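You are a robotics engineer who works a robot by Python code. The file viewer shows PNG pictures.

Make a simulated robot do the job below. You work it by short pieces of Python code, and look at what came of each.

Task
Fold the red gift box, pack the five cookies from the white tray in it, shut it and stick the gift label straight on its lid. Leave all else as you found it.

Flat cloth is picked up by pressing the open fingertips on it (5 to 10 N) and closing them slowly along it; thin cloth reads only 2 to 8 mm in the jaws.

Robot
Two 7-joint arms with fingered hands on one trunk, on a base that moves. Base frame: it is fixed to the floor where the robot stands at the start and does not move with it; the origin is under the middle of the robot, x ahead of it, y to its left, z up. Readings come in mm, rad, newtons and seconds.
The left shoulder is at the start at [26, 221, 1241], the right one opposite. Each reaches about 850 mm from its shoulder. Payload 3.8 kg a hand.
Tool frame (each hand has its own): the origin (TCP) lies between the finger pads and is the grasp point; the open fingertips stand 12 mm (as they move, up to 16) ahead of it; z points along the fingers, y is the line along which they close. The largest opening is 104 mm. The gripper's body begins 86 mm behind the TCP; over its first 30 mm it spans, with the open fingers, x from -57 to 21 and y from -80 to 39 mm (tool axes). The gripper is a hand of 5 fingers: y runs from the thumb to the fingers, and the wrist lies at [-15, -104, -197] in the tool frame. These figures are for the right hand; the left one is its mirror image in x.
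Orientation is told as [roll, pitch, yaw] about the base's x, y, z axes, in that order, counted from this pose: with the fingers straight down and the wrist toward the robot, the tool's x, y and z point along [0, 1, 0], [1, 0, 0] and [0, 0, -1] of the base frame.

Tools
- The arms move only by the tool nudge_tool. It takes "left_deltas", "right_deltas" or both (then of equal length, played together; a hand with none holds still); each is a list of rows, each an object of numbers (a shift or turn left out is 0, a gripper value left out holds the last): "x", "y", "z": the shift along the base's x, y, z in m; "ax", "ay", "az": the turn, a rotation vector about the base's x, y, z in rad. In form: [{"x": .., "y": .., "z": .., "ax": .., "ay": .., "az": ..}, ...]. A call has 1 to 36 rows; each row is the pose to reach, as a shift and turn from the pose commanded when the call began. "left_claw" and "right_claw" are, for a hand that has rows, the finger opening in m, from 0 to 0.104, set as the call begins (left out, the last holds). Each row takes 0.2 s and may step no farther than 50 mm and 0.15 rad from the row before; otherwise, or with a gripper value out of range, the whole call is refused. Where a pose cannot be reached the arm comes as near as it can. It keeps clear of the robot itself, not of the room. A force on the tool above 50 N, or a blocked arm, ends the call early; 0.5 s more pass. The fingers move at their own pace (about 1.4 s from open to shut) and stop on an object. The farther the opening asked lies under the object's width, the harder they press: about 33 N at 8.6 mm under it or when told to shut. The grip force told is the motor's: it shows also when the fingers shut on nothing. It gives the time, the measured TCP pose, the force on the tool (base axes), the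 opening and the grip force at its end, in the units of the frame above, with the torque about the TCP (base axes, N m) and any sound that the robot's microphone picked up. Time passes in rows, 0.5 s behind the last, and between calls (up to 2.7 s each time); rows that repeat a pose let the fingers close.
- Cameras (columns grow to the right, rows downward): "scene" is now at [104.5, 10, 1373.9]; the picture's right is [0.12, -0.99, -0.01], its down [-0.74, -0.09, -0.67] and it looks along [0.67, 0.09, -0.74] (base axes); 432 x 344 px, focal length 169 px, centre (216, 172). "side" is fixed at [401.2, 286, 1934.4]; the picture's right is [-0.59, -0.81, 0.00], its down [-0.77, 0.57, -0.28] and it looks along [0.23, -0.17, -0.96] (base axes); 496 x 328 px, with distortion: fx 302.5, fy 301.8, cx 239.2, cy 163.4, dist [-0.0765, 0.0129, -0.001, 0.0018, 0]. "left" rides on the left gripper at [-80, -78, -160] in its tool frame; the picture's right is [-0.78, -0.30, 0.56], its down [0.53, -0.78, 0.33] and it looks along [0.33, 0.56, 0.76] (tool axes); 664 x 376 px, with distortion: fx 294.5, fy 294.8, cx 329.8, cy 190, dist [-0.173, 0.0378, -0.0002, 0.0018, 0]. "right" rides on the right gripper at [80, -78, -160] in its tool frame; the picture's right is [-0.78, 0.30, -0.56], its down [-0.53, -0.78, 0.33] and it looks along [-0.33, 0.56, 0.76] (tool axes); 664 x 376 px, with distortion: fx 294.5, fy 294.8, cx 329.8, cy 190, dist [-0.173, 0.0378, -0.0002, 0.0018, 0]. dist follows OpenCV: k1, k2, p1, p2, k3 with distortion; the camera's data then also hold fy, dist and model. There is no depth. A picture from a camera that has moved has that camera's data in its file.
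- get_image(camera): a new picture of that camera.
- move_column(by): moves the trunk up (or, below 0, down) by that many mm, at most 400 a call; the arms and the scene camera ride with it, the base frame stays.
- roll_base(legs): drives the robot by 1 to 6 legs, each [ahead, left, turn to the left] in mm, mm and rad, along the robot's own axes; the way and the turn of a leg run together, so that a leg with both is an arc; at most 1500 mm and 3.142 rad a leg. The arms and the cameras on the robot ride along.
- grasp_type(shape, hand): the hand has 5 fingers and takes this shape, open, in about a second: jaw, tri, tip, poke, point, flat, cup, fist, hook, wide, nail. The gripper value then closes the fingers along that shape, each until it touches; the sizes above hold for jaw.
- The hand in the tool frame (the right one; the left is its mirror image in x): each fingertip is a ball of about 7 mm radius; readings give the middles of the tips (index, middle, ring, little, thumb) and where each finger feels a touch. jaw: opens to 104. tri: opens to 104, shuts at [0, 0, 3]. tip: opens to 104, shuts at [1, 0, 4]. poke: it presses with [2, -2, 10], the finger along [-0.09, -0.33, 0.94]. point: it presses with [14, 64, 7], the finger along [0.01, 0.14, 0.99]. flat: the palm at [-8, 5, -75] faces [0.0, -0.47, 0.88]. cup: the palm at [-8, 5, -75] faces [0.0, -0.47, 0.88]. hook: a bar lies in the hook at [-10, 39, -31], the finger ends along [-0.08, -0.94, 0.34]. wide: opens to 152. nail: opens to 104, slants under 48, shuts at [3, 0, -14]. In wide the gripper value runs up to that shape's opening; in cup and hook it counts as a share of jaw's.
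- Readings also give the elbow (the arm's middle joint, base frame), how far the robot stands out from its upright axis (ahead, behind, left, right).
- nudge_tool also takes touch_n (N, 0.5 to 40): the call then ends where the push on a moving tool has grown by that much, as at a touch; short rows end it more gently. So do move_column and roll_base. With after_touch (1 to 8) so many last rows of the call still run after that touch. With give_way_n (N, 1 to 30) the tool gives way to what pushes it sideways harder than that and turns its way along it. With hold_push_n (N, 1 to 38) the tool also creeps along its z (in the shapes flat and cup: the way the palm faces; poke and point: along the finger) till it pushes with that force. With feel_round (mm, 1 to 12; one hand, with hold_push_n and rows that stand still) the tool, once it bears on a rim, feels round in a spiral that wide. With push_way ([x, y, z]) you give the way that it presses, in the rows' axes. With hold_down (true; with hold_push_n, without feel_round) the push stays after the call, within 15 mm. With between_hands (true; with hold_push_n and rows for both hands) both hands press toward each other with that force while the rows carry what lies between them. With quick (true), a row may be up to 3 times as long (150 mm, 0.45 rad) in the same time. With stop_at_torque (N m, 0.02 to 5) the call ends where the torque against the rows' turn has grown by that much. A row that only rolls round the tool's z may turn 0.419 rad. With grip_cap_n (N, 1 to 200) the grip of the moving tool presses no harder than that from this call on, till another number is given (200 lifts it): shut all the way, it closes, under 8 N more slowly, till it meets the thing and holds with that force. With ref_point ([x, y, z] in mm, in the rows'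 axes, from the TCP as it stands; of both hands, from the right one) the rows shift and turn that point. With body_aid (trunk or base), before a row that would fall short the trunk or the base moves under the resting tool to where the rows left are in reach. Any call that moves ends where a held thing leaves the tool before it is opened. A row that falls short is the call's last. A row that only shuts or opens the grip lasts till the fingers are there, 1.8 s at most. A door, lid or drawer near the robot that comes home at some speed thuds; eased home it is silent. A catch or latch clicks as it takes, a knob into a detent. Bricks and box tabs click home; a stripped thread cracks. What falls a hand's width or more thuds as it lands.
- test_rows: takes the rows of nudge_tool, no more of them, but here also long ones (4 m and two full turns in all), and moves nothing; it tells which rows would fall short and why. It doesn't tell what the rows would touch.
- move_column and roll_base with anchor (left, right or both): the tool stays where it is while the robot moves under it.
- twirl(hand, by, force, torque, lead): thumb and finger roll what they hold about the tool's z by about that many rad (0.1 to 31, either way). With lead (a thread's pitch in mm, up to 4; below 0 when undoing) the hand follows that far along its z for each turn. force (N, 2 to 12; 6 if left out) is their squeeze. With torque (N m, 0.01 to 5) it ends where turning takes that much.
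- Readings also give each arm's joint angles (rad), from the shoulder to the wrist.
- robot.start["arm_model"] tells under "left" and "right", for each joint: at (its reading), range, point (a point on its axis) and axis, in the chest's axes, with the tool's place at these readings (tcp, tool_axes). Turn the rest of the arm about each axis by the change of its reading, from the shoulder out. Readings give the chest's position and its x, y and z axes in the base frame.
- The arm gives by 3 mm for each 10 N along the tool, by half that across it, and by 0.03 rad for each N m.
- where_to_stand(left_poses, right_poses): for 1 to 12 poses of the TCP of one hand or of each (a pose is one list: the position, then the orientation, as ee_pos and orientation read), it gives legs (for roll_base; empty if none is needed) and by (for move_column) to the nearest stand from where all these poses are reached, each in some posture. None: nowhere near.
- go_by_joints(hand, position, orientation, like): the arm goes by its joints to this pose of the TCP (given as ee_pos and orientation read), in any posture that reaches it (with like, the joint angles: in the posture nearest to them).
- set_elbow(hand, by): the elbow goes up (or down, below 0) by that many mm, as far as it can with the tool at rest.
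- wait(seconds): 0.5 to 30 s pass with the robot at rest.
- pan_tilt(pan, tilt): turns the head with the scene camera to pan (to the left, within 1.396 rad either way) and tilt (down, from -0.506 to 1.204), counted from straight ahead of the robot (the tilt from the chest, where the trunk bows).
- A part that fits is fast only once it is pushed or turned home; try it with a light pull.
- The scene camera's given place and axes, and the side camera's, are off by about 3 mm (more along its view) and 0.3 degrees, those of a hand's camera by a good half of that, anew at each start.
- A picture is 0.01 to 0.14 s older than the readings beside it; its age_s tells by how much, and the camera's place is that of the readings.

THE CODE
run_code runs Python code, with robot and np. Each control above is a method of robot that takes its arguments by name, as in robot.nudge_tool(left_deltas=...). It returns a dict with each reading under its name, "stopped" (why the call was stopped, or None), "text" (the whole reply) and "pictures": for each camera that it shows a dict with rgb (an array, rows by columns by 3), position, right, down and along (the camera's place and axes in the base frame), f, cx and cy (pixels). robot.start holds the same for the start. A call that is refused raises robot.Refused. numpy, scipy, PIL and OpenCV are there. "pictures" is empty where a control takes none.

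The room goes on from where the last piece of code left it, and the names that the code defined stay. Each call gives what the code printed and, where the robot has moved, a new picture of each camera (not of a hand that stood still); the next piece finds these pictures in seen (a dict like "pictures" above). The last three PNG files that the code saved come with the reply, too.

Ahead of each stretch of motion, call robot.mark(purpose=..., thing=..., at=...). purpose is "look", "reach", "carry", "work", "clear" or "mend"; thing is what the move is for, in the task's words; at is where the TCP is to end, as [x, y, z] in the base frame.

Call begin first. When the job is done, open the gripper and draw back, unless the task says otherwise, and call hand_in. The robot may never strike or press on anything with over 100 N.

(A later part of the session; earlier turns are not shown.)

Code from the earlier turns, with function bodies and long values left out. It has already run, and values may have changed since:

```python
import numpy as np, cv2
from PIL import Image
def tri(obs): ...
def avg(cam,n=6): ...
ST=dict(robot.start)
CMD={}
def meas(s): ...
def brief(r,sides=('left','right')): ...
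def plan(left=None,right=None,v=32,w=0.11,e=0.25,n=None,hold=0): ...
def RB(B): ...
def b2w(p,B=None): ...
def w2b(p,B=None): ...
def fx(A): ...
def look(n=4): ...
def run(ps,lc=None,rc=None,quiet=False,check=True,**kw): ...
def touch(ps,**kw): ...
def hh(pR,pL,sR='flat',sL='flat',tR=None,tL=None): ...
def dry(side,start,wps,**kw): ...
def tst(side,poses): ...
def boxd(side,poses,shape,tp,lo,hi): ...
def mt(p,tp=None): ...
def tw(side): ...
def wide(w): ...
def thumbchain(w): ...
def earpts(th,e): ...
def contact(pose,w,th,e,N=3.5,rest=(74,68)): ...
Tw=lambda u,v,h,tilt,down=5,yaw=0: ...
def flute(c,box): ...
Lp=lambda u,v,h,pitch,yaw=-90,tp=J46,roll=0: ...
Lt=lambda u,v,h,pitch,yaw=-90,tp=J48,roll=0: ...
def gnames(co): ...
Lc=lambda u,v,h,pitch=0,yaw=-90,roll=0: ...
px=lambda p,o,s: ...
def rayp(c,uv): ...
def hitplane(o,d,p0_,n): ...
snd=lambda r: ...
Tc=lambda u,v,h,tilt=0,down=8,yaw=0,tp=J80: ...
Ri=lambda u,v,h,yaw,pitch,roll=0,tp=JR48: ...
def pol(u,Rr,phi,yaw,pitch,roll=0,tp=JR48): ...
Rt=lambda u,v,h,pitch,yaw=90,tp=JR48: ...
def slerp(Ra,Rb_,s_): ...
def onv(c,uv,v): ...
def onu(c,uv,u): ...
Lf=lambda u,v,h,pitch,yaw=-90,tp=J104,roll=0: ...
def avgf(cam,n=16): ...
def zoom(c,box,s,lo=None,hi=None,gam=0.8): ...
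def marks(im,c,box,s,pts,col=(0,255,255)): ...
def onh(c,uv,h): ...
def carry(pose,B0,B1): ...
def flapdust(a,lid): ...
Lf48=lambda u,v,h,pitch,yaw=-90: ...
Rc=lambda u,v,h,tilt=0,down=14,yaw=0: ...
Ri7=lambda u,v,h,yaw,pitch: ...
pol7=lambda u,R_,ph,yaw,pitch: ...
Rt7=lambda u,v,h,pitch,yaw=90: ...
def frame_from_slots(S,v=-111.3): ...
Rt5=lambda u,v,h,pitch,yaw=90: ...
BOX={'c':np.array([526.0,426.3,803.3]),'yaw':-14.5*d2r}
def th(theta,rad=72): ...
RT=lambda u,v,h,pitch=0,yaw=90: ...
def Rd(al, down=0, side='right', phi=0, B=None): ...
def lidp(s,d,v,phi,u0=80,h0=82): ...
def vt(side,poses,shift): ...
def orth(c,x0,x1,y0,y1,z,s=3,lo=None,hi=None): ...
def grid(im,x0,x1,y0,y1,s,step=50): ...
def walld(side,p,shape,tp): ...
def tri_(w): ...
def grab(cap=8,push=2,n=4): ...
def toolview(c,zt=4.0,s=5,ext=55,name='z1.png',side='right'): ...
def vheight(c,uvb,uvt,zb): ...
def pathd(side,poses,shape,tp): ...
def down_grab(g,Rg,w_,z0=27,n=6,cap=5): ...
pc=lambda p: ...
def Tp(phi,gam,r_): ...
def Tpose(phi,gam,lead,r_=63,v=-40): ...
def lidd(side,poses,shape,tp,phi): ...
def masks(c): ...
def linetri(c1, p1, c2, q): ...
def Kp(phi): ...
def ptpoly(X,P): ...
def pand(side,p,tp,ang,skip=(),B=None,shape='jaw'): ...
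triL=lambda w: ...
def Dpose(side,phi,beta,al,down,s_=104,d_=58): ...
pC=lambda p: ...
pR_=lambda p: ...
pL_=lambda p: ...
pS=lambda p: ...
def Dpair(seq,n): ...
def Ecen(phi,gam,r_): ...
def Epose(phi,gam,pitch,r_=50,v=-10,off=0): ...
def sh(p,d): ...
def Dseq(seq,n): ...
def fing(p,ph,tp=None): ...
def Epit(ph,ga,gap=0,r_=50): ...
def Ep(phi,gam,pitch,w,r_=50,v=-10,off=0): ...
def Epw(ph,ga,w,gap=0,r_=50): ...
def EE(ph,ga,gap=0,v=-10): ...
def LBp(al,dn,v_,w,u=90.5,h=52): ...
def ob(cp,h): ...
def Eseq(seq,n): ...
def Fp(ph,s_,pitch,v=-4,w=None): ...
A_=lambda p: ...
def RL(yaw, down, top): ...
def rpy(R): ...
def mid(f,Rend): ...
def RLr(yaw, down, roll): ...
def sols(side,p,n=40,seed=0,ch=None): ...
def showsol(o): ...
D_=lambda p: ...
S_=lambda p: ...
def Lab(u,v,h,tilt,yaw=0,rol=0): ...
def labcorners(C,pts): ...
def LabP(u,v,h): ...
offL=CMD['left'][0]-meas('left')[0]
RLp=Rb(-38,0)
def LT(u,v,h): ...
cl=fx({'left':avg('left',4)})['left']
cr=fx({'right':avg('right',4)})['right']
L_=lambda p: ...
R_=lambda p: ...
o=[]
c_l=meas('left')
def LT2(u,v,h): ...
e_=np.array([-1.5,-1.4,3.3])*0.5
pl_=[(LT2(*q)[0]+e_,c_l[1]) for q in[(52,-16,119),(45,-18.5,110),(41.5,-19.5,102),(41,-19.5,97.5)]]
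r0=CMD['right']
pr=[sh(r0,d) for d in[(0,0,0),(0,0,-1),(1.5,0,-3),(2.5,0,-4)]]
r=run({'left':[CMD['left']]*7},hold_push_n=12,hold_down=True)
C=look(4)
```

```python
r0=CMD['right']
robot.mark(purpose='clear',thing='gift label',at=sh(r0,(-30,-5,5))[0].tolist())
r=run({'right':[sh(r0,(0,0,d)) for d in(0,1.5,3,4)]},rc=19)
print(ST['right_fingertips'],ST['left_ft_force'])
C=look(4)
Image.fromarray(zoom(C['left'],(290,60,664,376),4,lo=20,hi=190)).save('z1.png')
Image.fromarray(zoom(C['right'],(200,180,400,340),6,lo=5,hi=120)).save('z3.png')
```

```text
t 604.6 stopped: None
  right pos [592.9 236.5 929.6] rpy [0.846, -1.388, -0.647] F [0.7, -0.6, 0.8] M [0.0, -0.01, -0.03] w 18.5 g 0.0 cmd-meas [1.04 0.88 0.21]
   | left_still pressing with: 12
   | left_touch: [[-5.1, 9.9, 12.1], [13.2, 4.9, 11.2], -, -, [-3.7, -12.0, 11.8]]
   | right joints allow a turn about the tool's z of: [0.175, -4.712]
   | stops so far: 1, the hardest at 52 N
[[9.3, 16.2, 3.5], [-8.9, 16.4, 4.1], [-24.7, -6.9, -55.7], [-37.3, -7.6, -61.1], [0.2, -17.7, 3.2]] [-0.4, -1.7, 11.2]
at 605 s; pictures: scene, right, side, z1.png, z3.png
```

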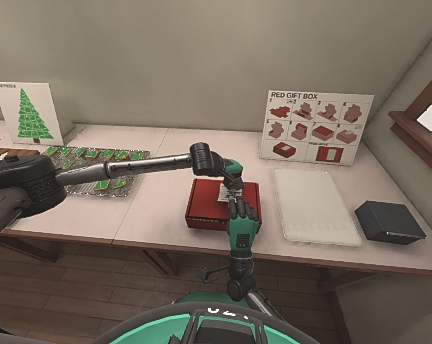

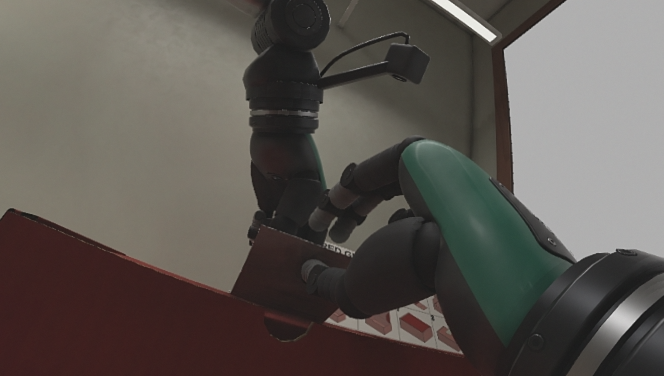

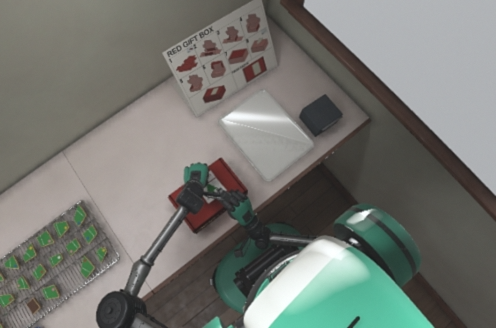

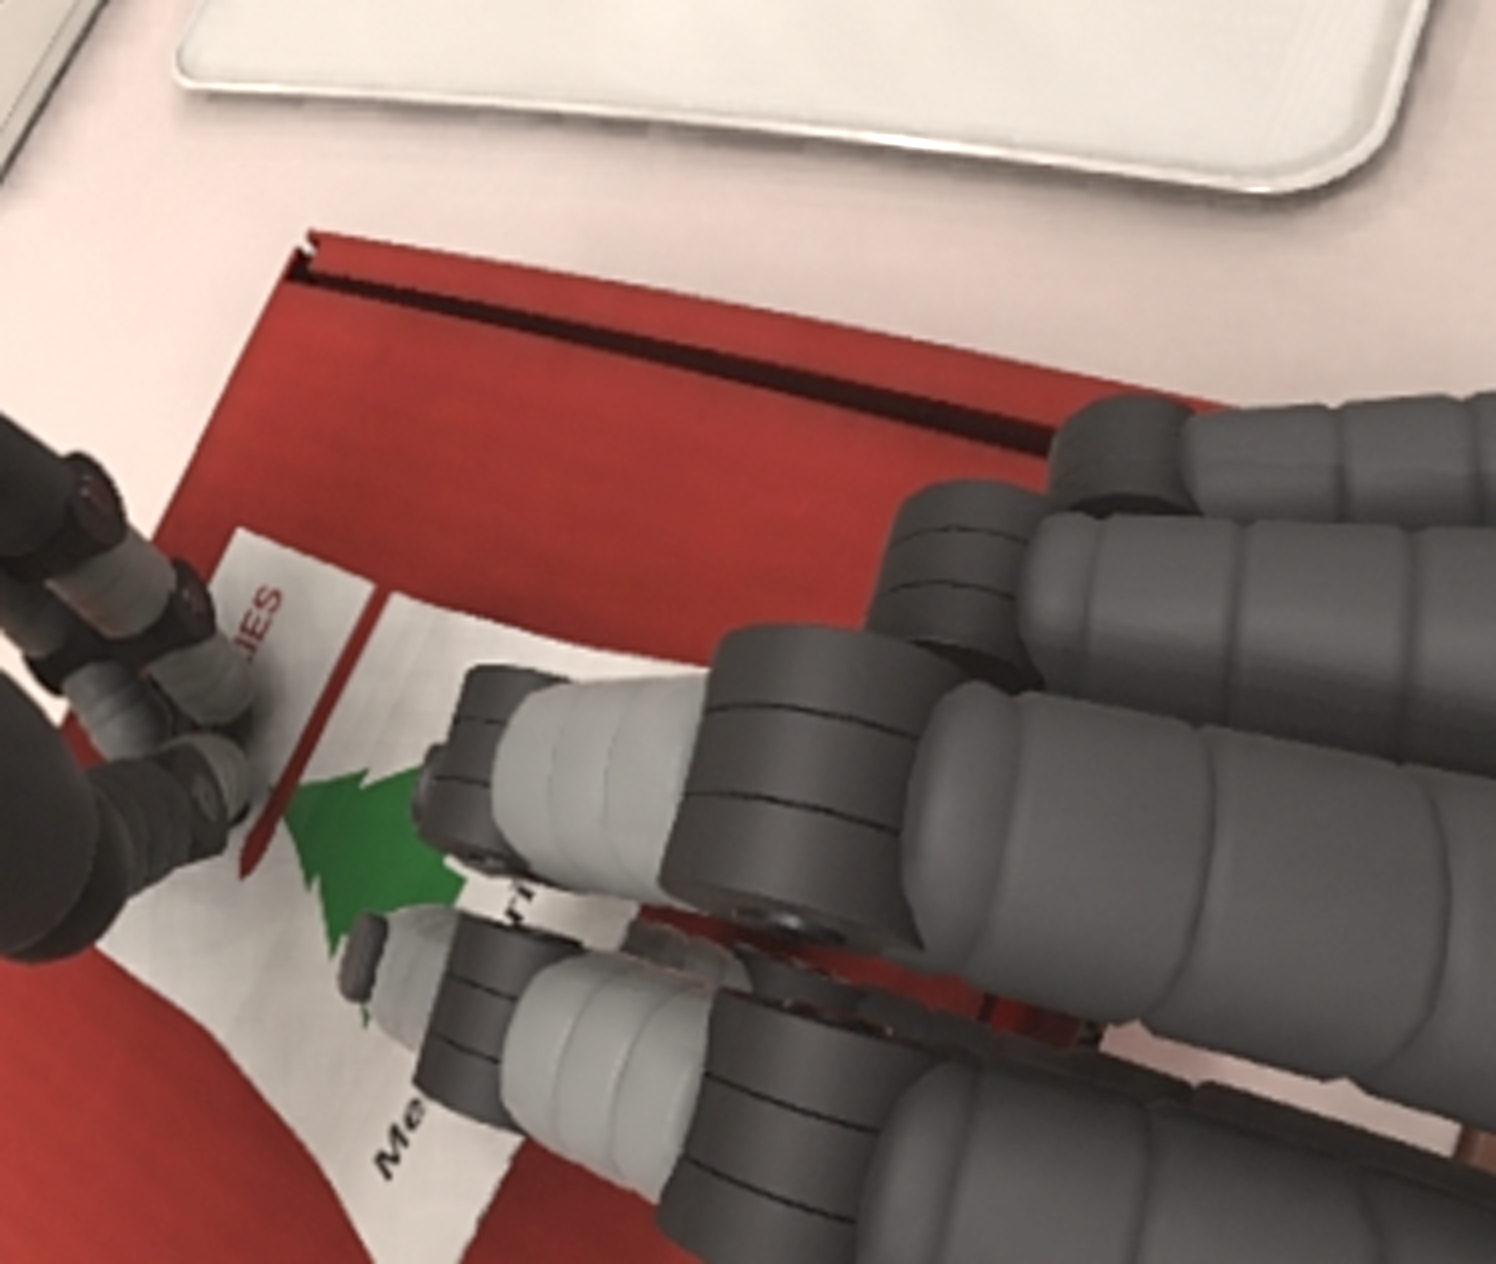

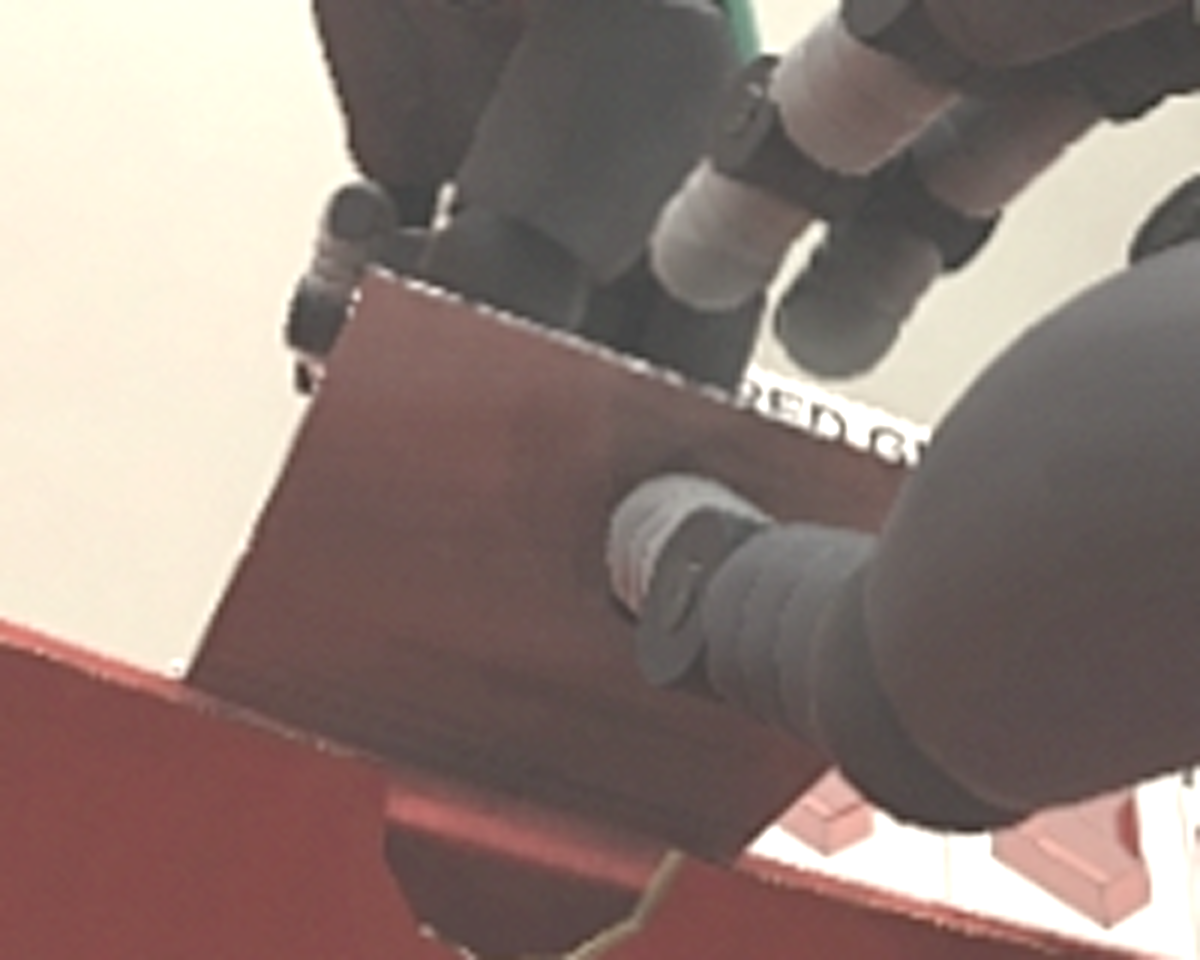

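```python
r0=CMD['right'];zt=r0[1][:,2]
relR=[(r0[0]-zt*d,r0[1]) for d in(3,7,12,17,22,27)]
print(touch({'right':relR},touch_n=2.5));print(ST['right_fingertips'],ST['left_ft_force'])
C=look(4)
Image.fromarray(zoom(C['left'],(290,60,664,376),4,lo=20,hi=190)).save('z1.png')
Image.fromarray(zoom(C['right'],(100,130,430,376),4,lo=10,hi=160)).save('z3.png')
```

```text
t 606.3 stopped: None
  right pos [569.2 231.2 931.8] rpy [0.842, -1.389, -0.644] F [0.5, -0.2, 0.1] M [0.0, -0.03, 0.0] w 18.5 g 0.2 cmd-meas [-1.47  0.71  1.45]
   | left_still pressing with: 12
   | left_touch: [[-6.2, 11.4, 12.4], [12.6, 5.8, 11.8], -, -, [-2.2, -13.5, 12.2]]
   | right joints allow a turn about the tool's z of: [0.0, -4.538]
   | stops so far: 1, the hardest at 52 N
False
[[9.3, 16.2, 3.5], [-8.9, 16.4, 4.1], [-24.7, -6.9, -55.7], [-37.3, -7.6, -61.1], [0.2, -17.7, 3.2]] [1.4, -1.2, 12.2]
at 606 s; pictures: scene, right, side, z1.png, z3.png
```

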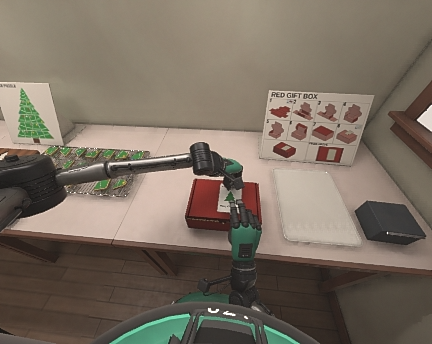

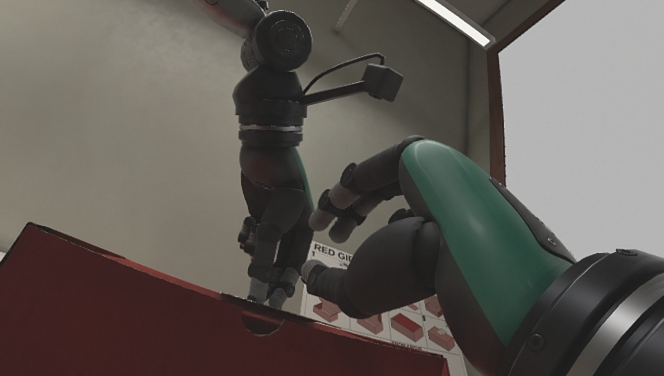

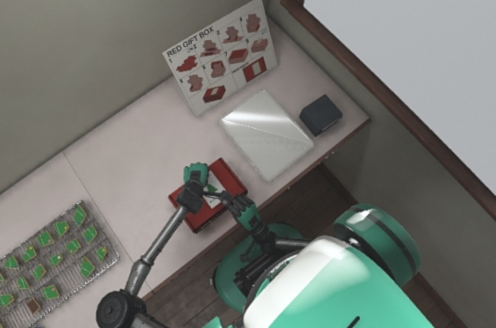

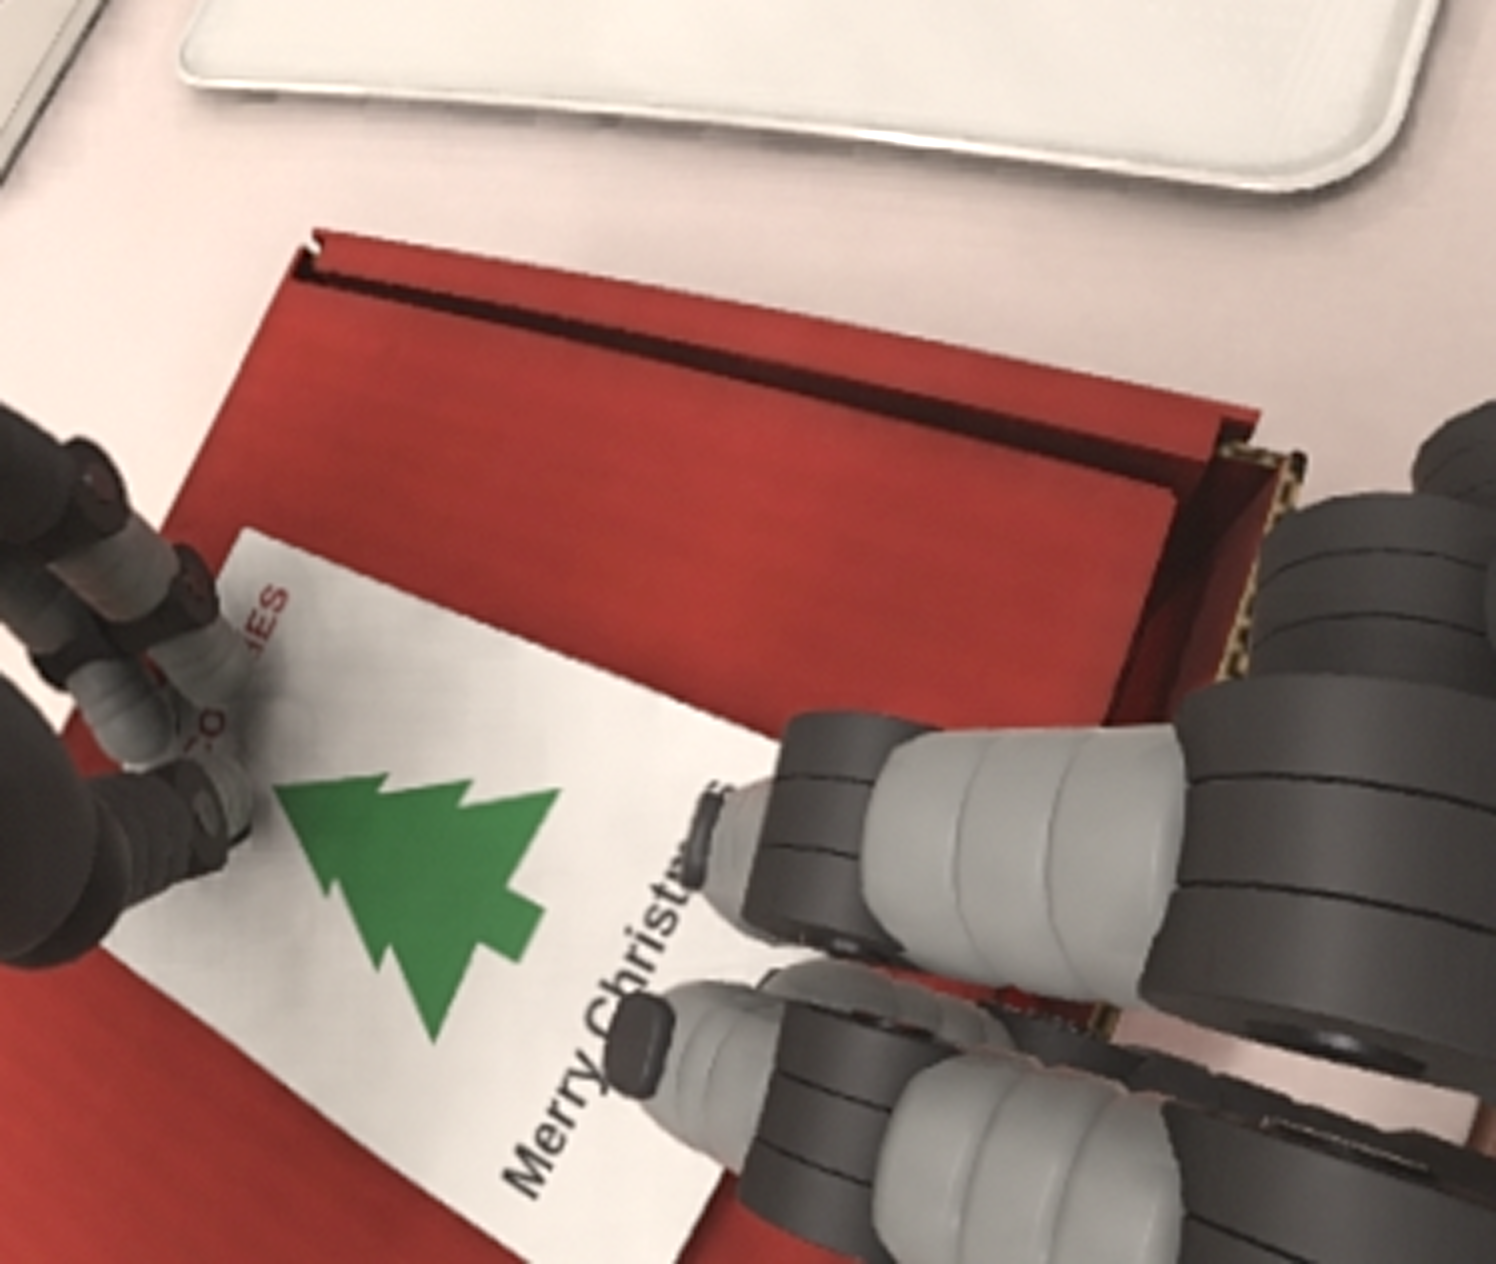

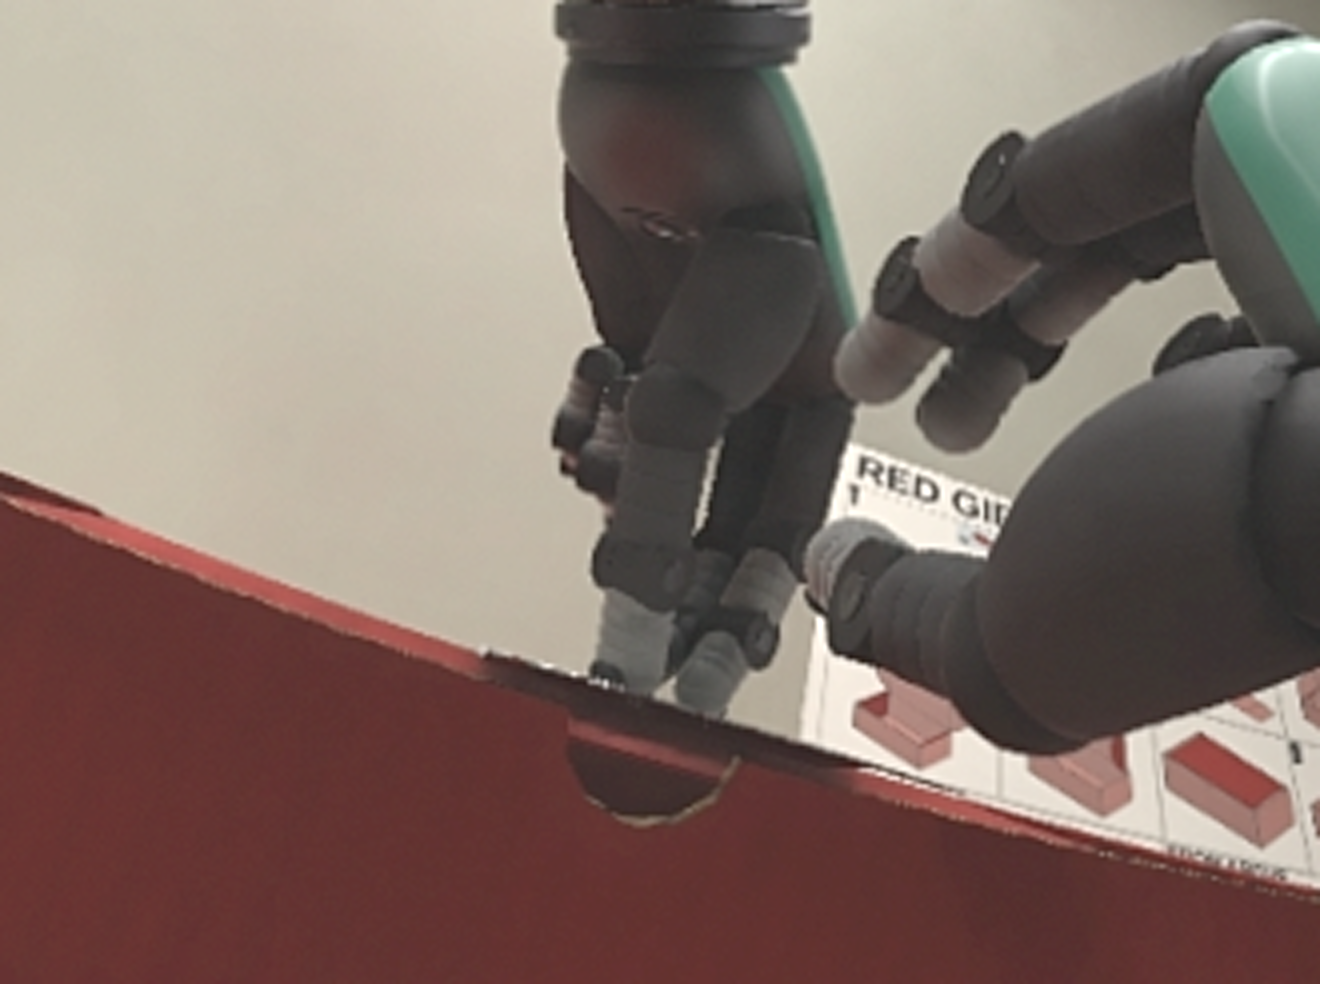

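```python
cl=C['left'];L_=lambda p:(cl,px(p,(290,60),4))
print('right edge',[ob(L_(p),h) for p,h in[((243,527),82.5),((400,590),82),((778,740),84)]],'left edge',[ob(L_(p),h) for p,h in[((105,948),82.3),((530,1264),84)]])
print('lid right edge',ob(L_((290,279)),83),ob(L_((1175,492)),78.5),'front wall',ob(L_((1305,462)),83),ob(L_((1235,690)),83))
r0=CMD['right']
for u_,v_,h_,tl,yw in[(-105,-58,58,35,25),(-105,-50,56,38,27)]:
    Rr=RB(BOX)@RL(yw,tl,'f');Bp=(b2w([u_,v_,h_]),Rr)
    pa=dry('right',r0,[(b2w([-100,-45,120]),slerp(r0[1],Rr,.5)),(b2w([-113,v_,82]),Rr),(b2w([-110,v_,h_+2]),Rr)],v=20,e=0.2)
    print(len(pa),tst('right',pa+[Bp]),[pand('right',q,tri_(8),{}).get('front') for q in pa+[Bp]],boxd('right',pa,'jaw',tri_(8),(488,-470,750),(1200,900,802)),
      [hh(Bp,(b2w([uu,-20,94]),RLp),'jaw','jaw',tri_(8),triL(3))[0] for uu in(0,-45)])
```

```text
right edge [[62.3, -58.8, 82.5], [27.5, -58.8, 82.0], [-36.5, -58.6, 84.0]] left edge [[48.2, 18.9, 82.3], [-37.7, 19.1, 84.0]]
lid right edge [78.8, -108.2, 83.0] [-71.9, -109.7, 78.5] front wall [-84.9, -116.2, 83.0] [-85.2, -85.0, 83.0]
8 ok [(21, 67), (22, 69), (21, 69), (21, 69), (21, 24), (11, 24), (8, 24), (7, 24), (2, 24)] 42 [79, 44]
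9 ok [(21, 67), (22, 68), (21, 69), (22, 69), (22, 69), (17, 24), (9, 24), (7, 23), (6, 22), (1, 22)] 41 [72, 39]
at 606 s; pictures: scene, side
```

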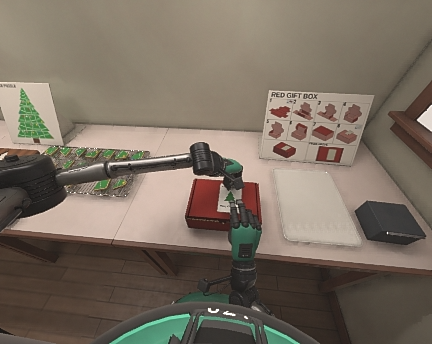

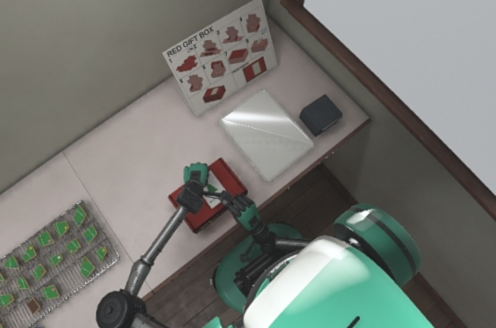

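```python
Rr=RB(BOX)@RL(25,35,'f');Bp=(b2w([-106,-56,58]),Rr)
ps=plan(right=[(b2w([-100,-45,120]),slerp(r0[1],Rr,.5)),(b2w([-113,-56,82]),Rr),(b2w([-111,-56,60]),Rr)],v=20,e=0.2)
ps['right'].append(Bp)
robot.mark(purpose='reach',thing='front wall of the red gift box',at=Bp[0].tolist())
r=run(ps,rc=8);print(w2b(meas('right')[0]),ST['left_ft_force'])
cl0=fx({'left':avg('left',4)})['left']
CMD['left']=meas('left');l0=CMD['left']
robot.mark(purpose='work',thing='gift label',at=b2w([-42,-20,91]).tolist())
r=run({'left':[sh(l0,(-d,0,0)) for d in(2,5,8)]},hold_push_n=10,hold_down=True);print(w2b(meas('left')[0]),ST['right_ft_force'])
cl=fx({'left':avg('left',4)})['left']
Image.fromarray(np.concatenate([zoom(cl0,(290,100,620,376),3,lo=20,hi=190),zoom(cl,(290,100,620,376),3,lo=20,hi=190)],1)).save('z1.png')
```

```text
t 608.7 stopped: None
  right pos [522.9 204.  861.4] rpy [-0.003, -0.964, 0.468] F [-0.6, -0.1, -0.5] M [0.01, -0.02, 0.02] w 6.8 g 0.1 cmd-meas [ 1.13  0.59 -0.1 ]
   | left_still pressing with: 12
   | left_touch: [[-4.0, 4.2, 8.0], -, -, -, [-3.1, -6.3, 9.0]]
   | right_touch: [-, [-10.8, 28.3, 0.8], -, -, -]
   | right joints allow a turn about the tool's z of: [0.349, -4.712]
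   | stops so far: 1, the hardest at 52 N
[-107.14  -56.56   58.1 ] [-0.5, 0.7, 13.2]
t 609.8 stopped: None
  left pos [664.4 244.2 896.3] rpy [-0.005, -0.021, -0.626] F [2.4, -0.4, 9.9] M [-0.08, -0.03, 0.04] w 2.1 g 1.1 cmd-meas [0. 0. 0.]
   | left_still pressing with: 10
   | left_touch: [[-4.0, 8.5, 11.4], [13.1, 5.0, 11.1], -, -, [-2.9, -10.1, 11.5]]
   | right_touch: [-, [-10.8, 27.8, 0.6], -, -, -]
   | left joints allow a turn about the tool's z of: [3.142, -2.443]
   | stops so far: 1, the hardest at 52 N
[ 35.24 -19.59  93.  ] [-1.4, 0.0, -0.3]
at 610 s; pictures: scene, right, left, side, z1.png
```

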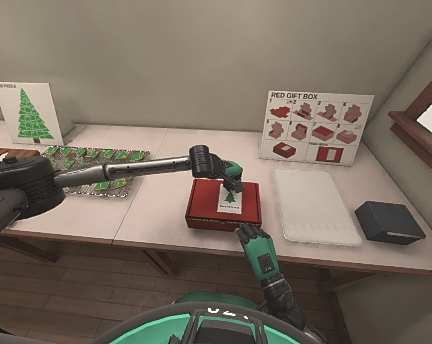

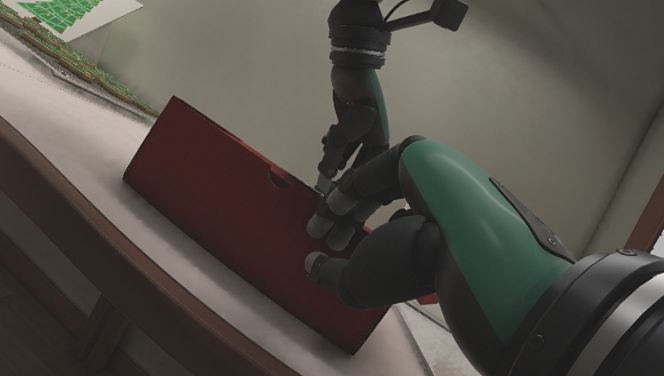

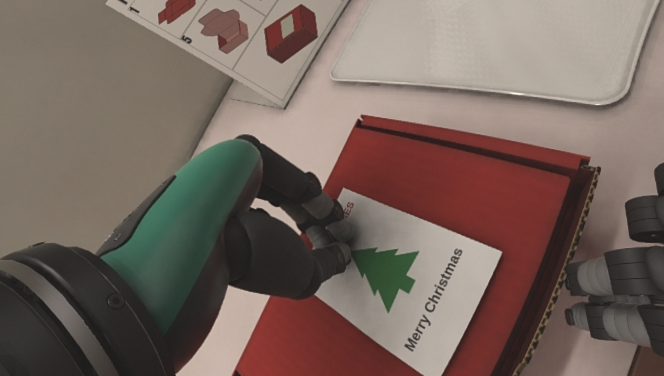

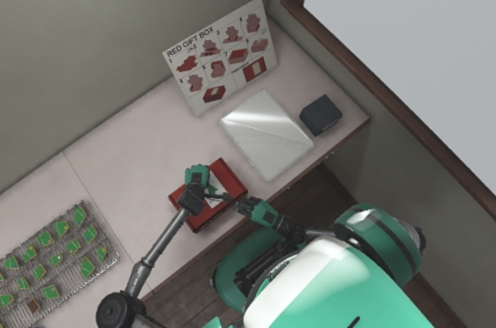

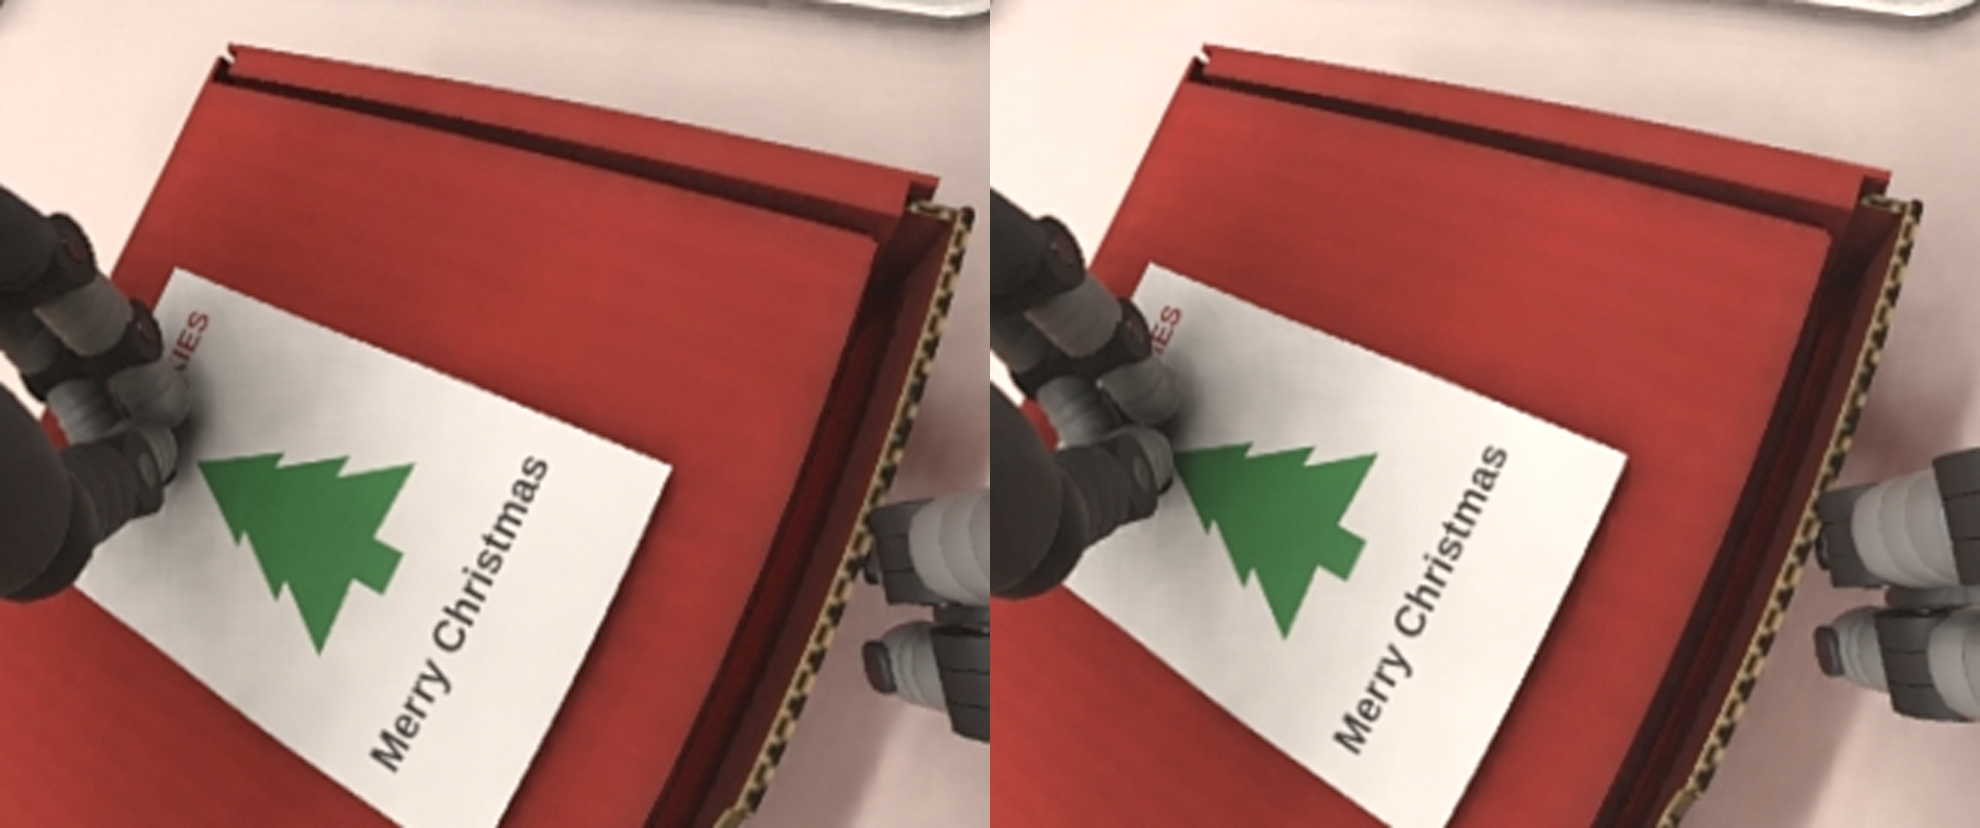

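```python
l0=meas('left');CMD['left']=l0;b0=w2b(l0[0])
from scipy.interpolate import PchipInterpolator
wp=np.array([(b0[0],b0[1]),(0,-19.6),(-36,-20),(-43,-29),(-36,-38),(0,-39),(36,-38.5),(44,-28),(44,-6),(36,5),(0,5.5),(-42,5)])
s_=np.r_[0,np.cumsum(np.linalg.norm(np.diff(wp,axis=0),axis=1))];n=int(s_[-1]/11.5)
tt=np.linspace(0,s_[-1],n+1)[1:];uv=PchipInterpolator(s_,wp)(tt)
pl_=[(b2w([u,v,b0[2]+(u-b0[0])*0.033]),l0[1]) for u,v in uv];pl_+= [pl_[-1]]
print(len(pl_),min(hh(CMD['right'],q,'jaw','jaw',tri_(8),triL(3))[0] for q in pl_),tst('left',pl_))
robot.mark(purpose='work',thing='gift label',at=pl_[-1][0].tolist())
r=run({'left':pl_},hold_push_n=12);print(w2b(meas('left')[0]),tw('left'),ST['right_ft_force'])
```

```text
26 39 ok
t 611.5 stopped: stopped in row 6 (left hand): the held thing left the tool; the commanded pose is now the measured one
  left pos [617.  243.1 895.7] rpy [-0.008, -0.028, -0.625] F [-0.7, 0.2, 2.7] M [0.04, 0.01, 0.02] w 4.3 g 0.2 cmd-meas [0. 0. 0.]
   | left_touch: [[-5.1, 11.6, 11.6], -, -, -, [-2.8, -13.8, 12.2]]
   | right_touch: [-, [-11.4, 29.2, 2.4], -, -, -]
   | left joints allow a turn about the tool's z of: [3.491, -2.269]
   | stops so far: 1, the hardest at 52 N
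   | stopped in row 6 (left hand): the held thing left the tool; the commanded pose is now the measured one
Traceback (most recent call last):
  File "code386", line 9, in <module>
    r=run({'left':pl_},hold_push_n=12);print(w2b(meas('left')[0]),tw('left'),ST['right_ft_force'])
  File "code55", line 18, in run
    if bad: brief(r,list(ps));raise RuntimeError('stopped') if not('touch_n' in kw) else StopTouch()
                              ^^^^^^^^^^^^^^^^^^^^^^^^^^^^^^^^^^^^^^^^^^^^^^^^^^^^^^^^^^^^^^^^^^^^^^
RuntimeError: stopped
at 611 s; pictures: scene, left, side
```

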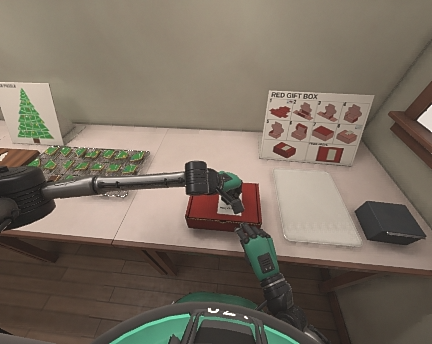

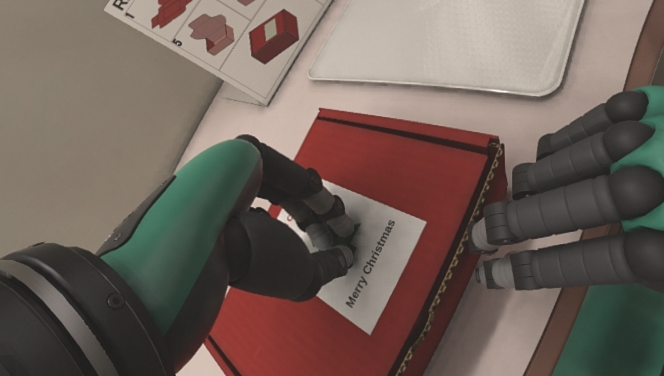

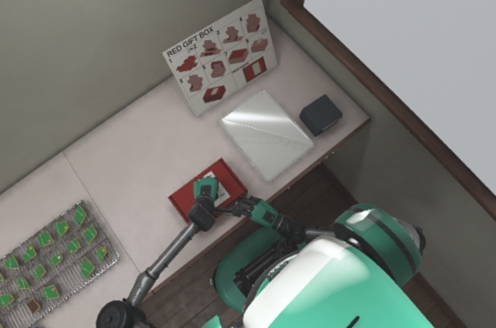

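```python
l0=meas('left');CMD['left']=l0;b0=w2b(l0[0]);print(b0)
wp=np.array([(b0[0],b0[1]),(-33,-20),(-40,-28),(-33,-36.5),(0,-37),(33,-36.5),(41,-27),(41,-7),(33,3),(0,3.5),(-39,3)])
s_=np.r_[0,np.cumsum(np.linalg.norm(np.diff(wp,axis=0),axis=1))];n=int(s_[-1]/11.5)
tt=np.linspace(0,s_[-1],n+1)[1:];uv=PchipInterpolator(s_,wp)(tt)
pl_=[(b2w([u,v,b0[2]-1+(u-b0[0])*0.033]),l0[1]) for u,v in uv];pl_=[(l0[0]-[0,0,1],l0[1])]+pl_+[pl_[-1]]
r=run({'left':pl_},lc=13,hold_push_n=12);print(w2b(meas('left')[0]),tw('left'),ST['right_ft_force'])
```

```text
[-12.18 -19.61  92.4 ]
t 616.2 stopped: None
  left pos [590.7 263.5 895.2] rpy [-0.002, -0.034, -0.626] F [2.9, -0.2, 13.0] M [0.04, 0.04, 0.0] w 12.3 g 0.1 cmd-meas [0. 0. 0.]
   | left_touch: [[-6.2, 14.7, 11.6], [12.7, 10.9, 11.7], -, -, [-5.4, -16.4, 12.2]]
   | right_touch: [-, [-11.1, 27.8, 0.0], -, -, -]
   | left joints allow a turn about the tool's z of: [3.665, -1.222]
   | stops so far: 1, the hardest at 52 N
[-38.01   1.38  91.9 ] [[-29.7, -12.7, 80.8], [-21.3, 4.7, 80.6], None, None, [-54.0, 6.7, 79.2]] [-5.5, -1.8, -3.7]
at 616 s; pictures: scene, right, left, side
```

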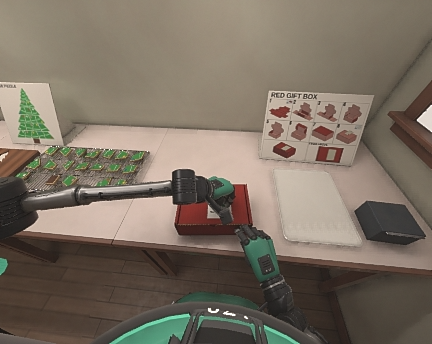

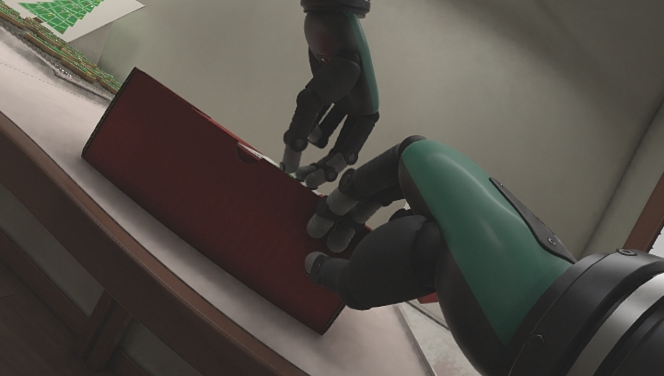

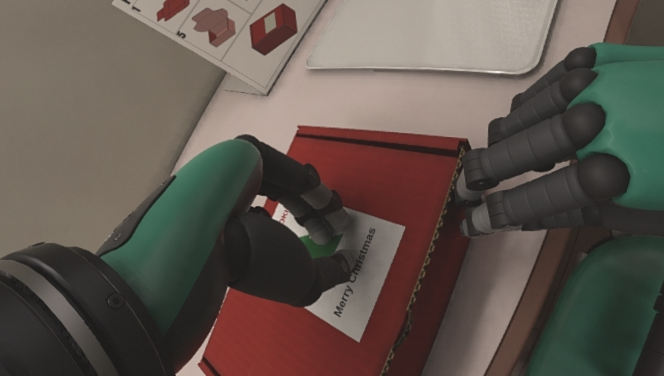

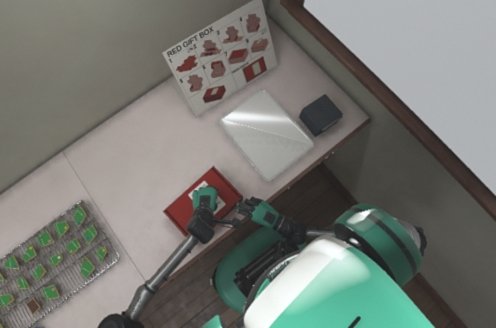

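```python
C=look(6);cl=C['left']
Image.fromarray(zoom(cl,(190,110,500,376),5,lo=20,hi=190)).save('z1.png')
Image.fromarray(zoom(C['right'],(120,50,380,250),5,lo=10,hi=160)).save('z3.png')
```

```text
at 616 s; pictures: z1.png, z3.png
```

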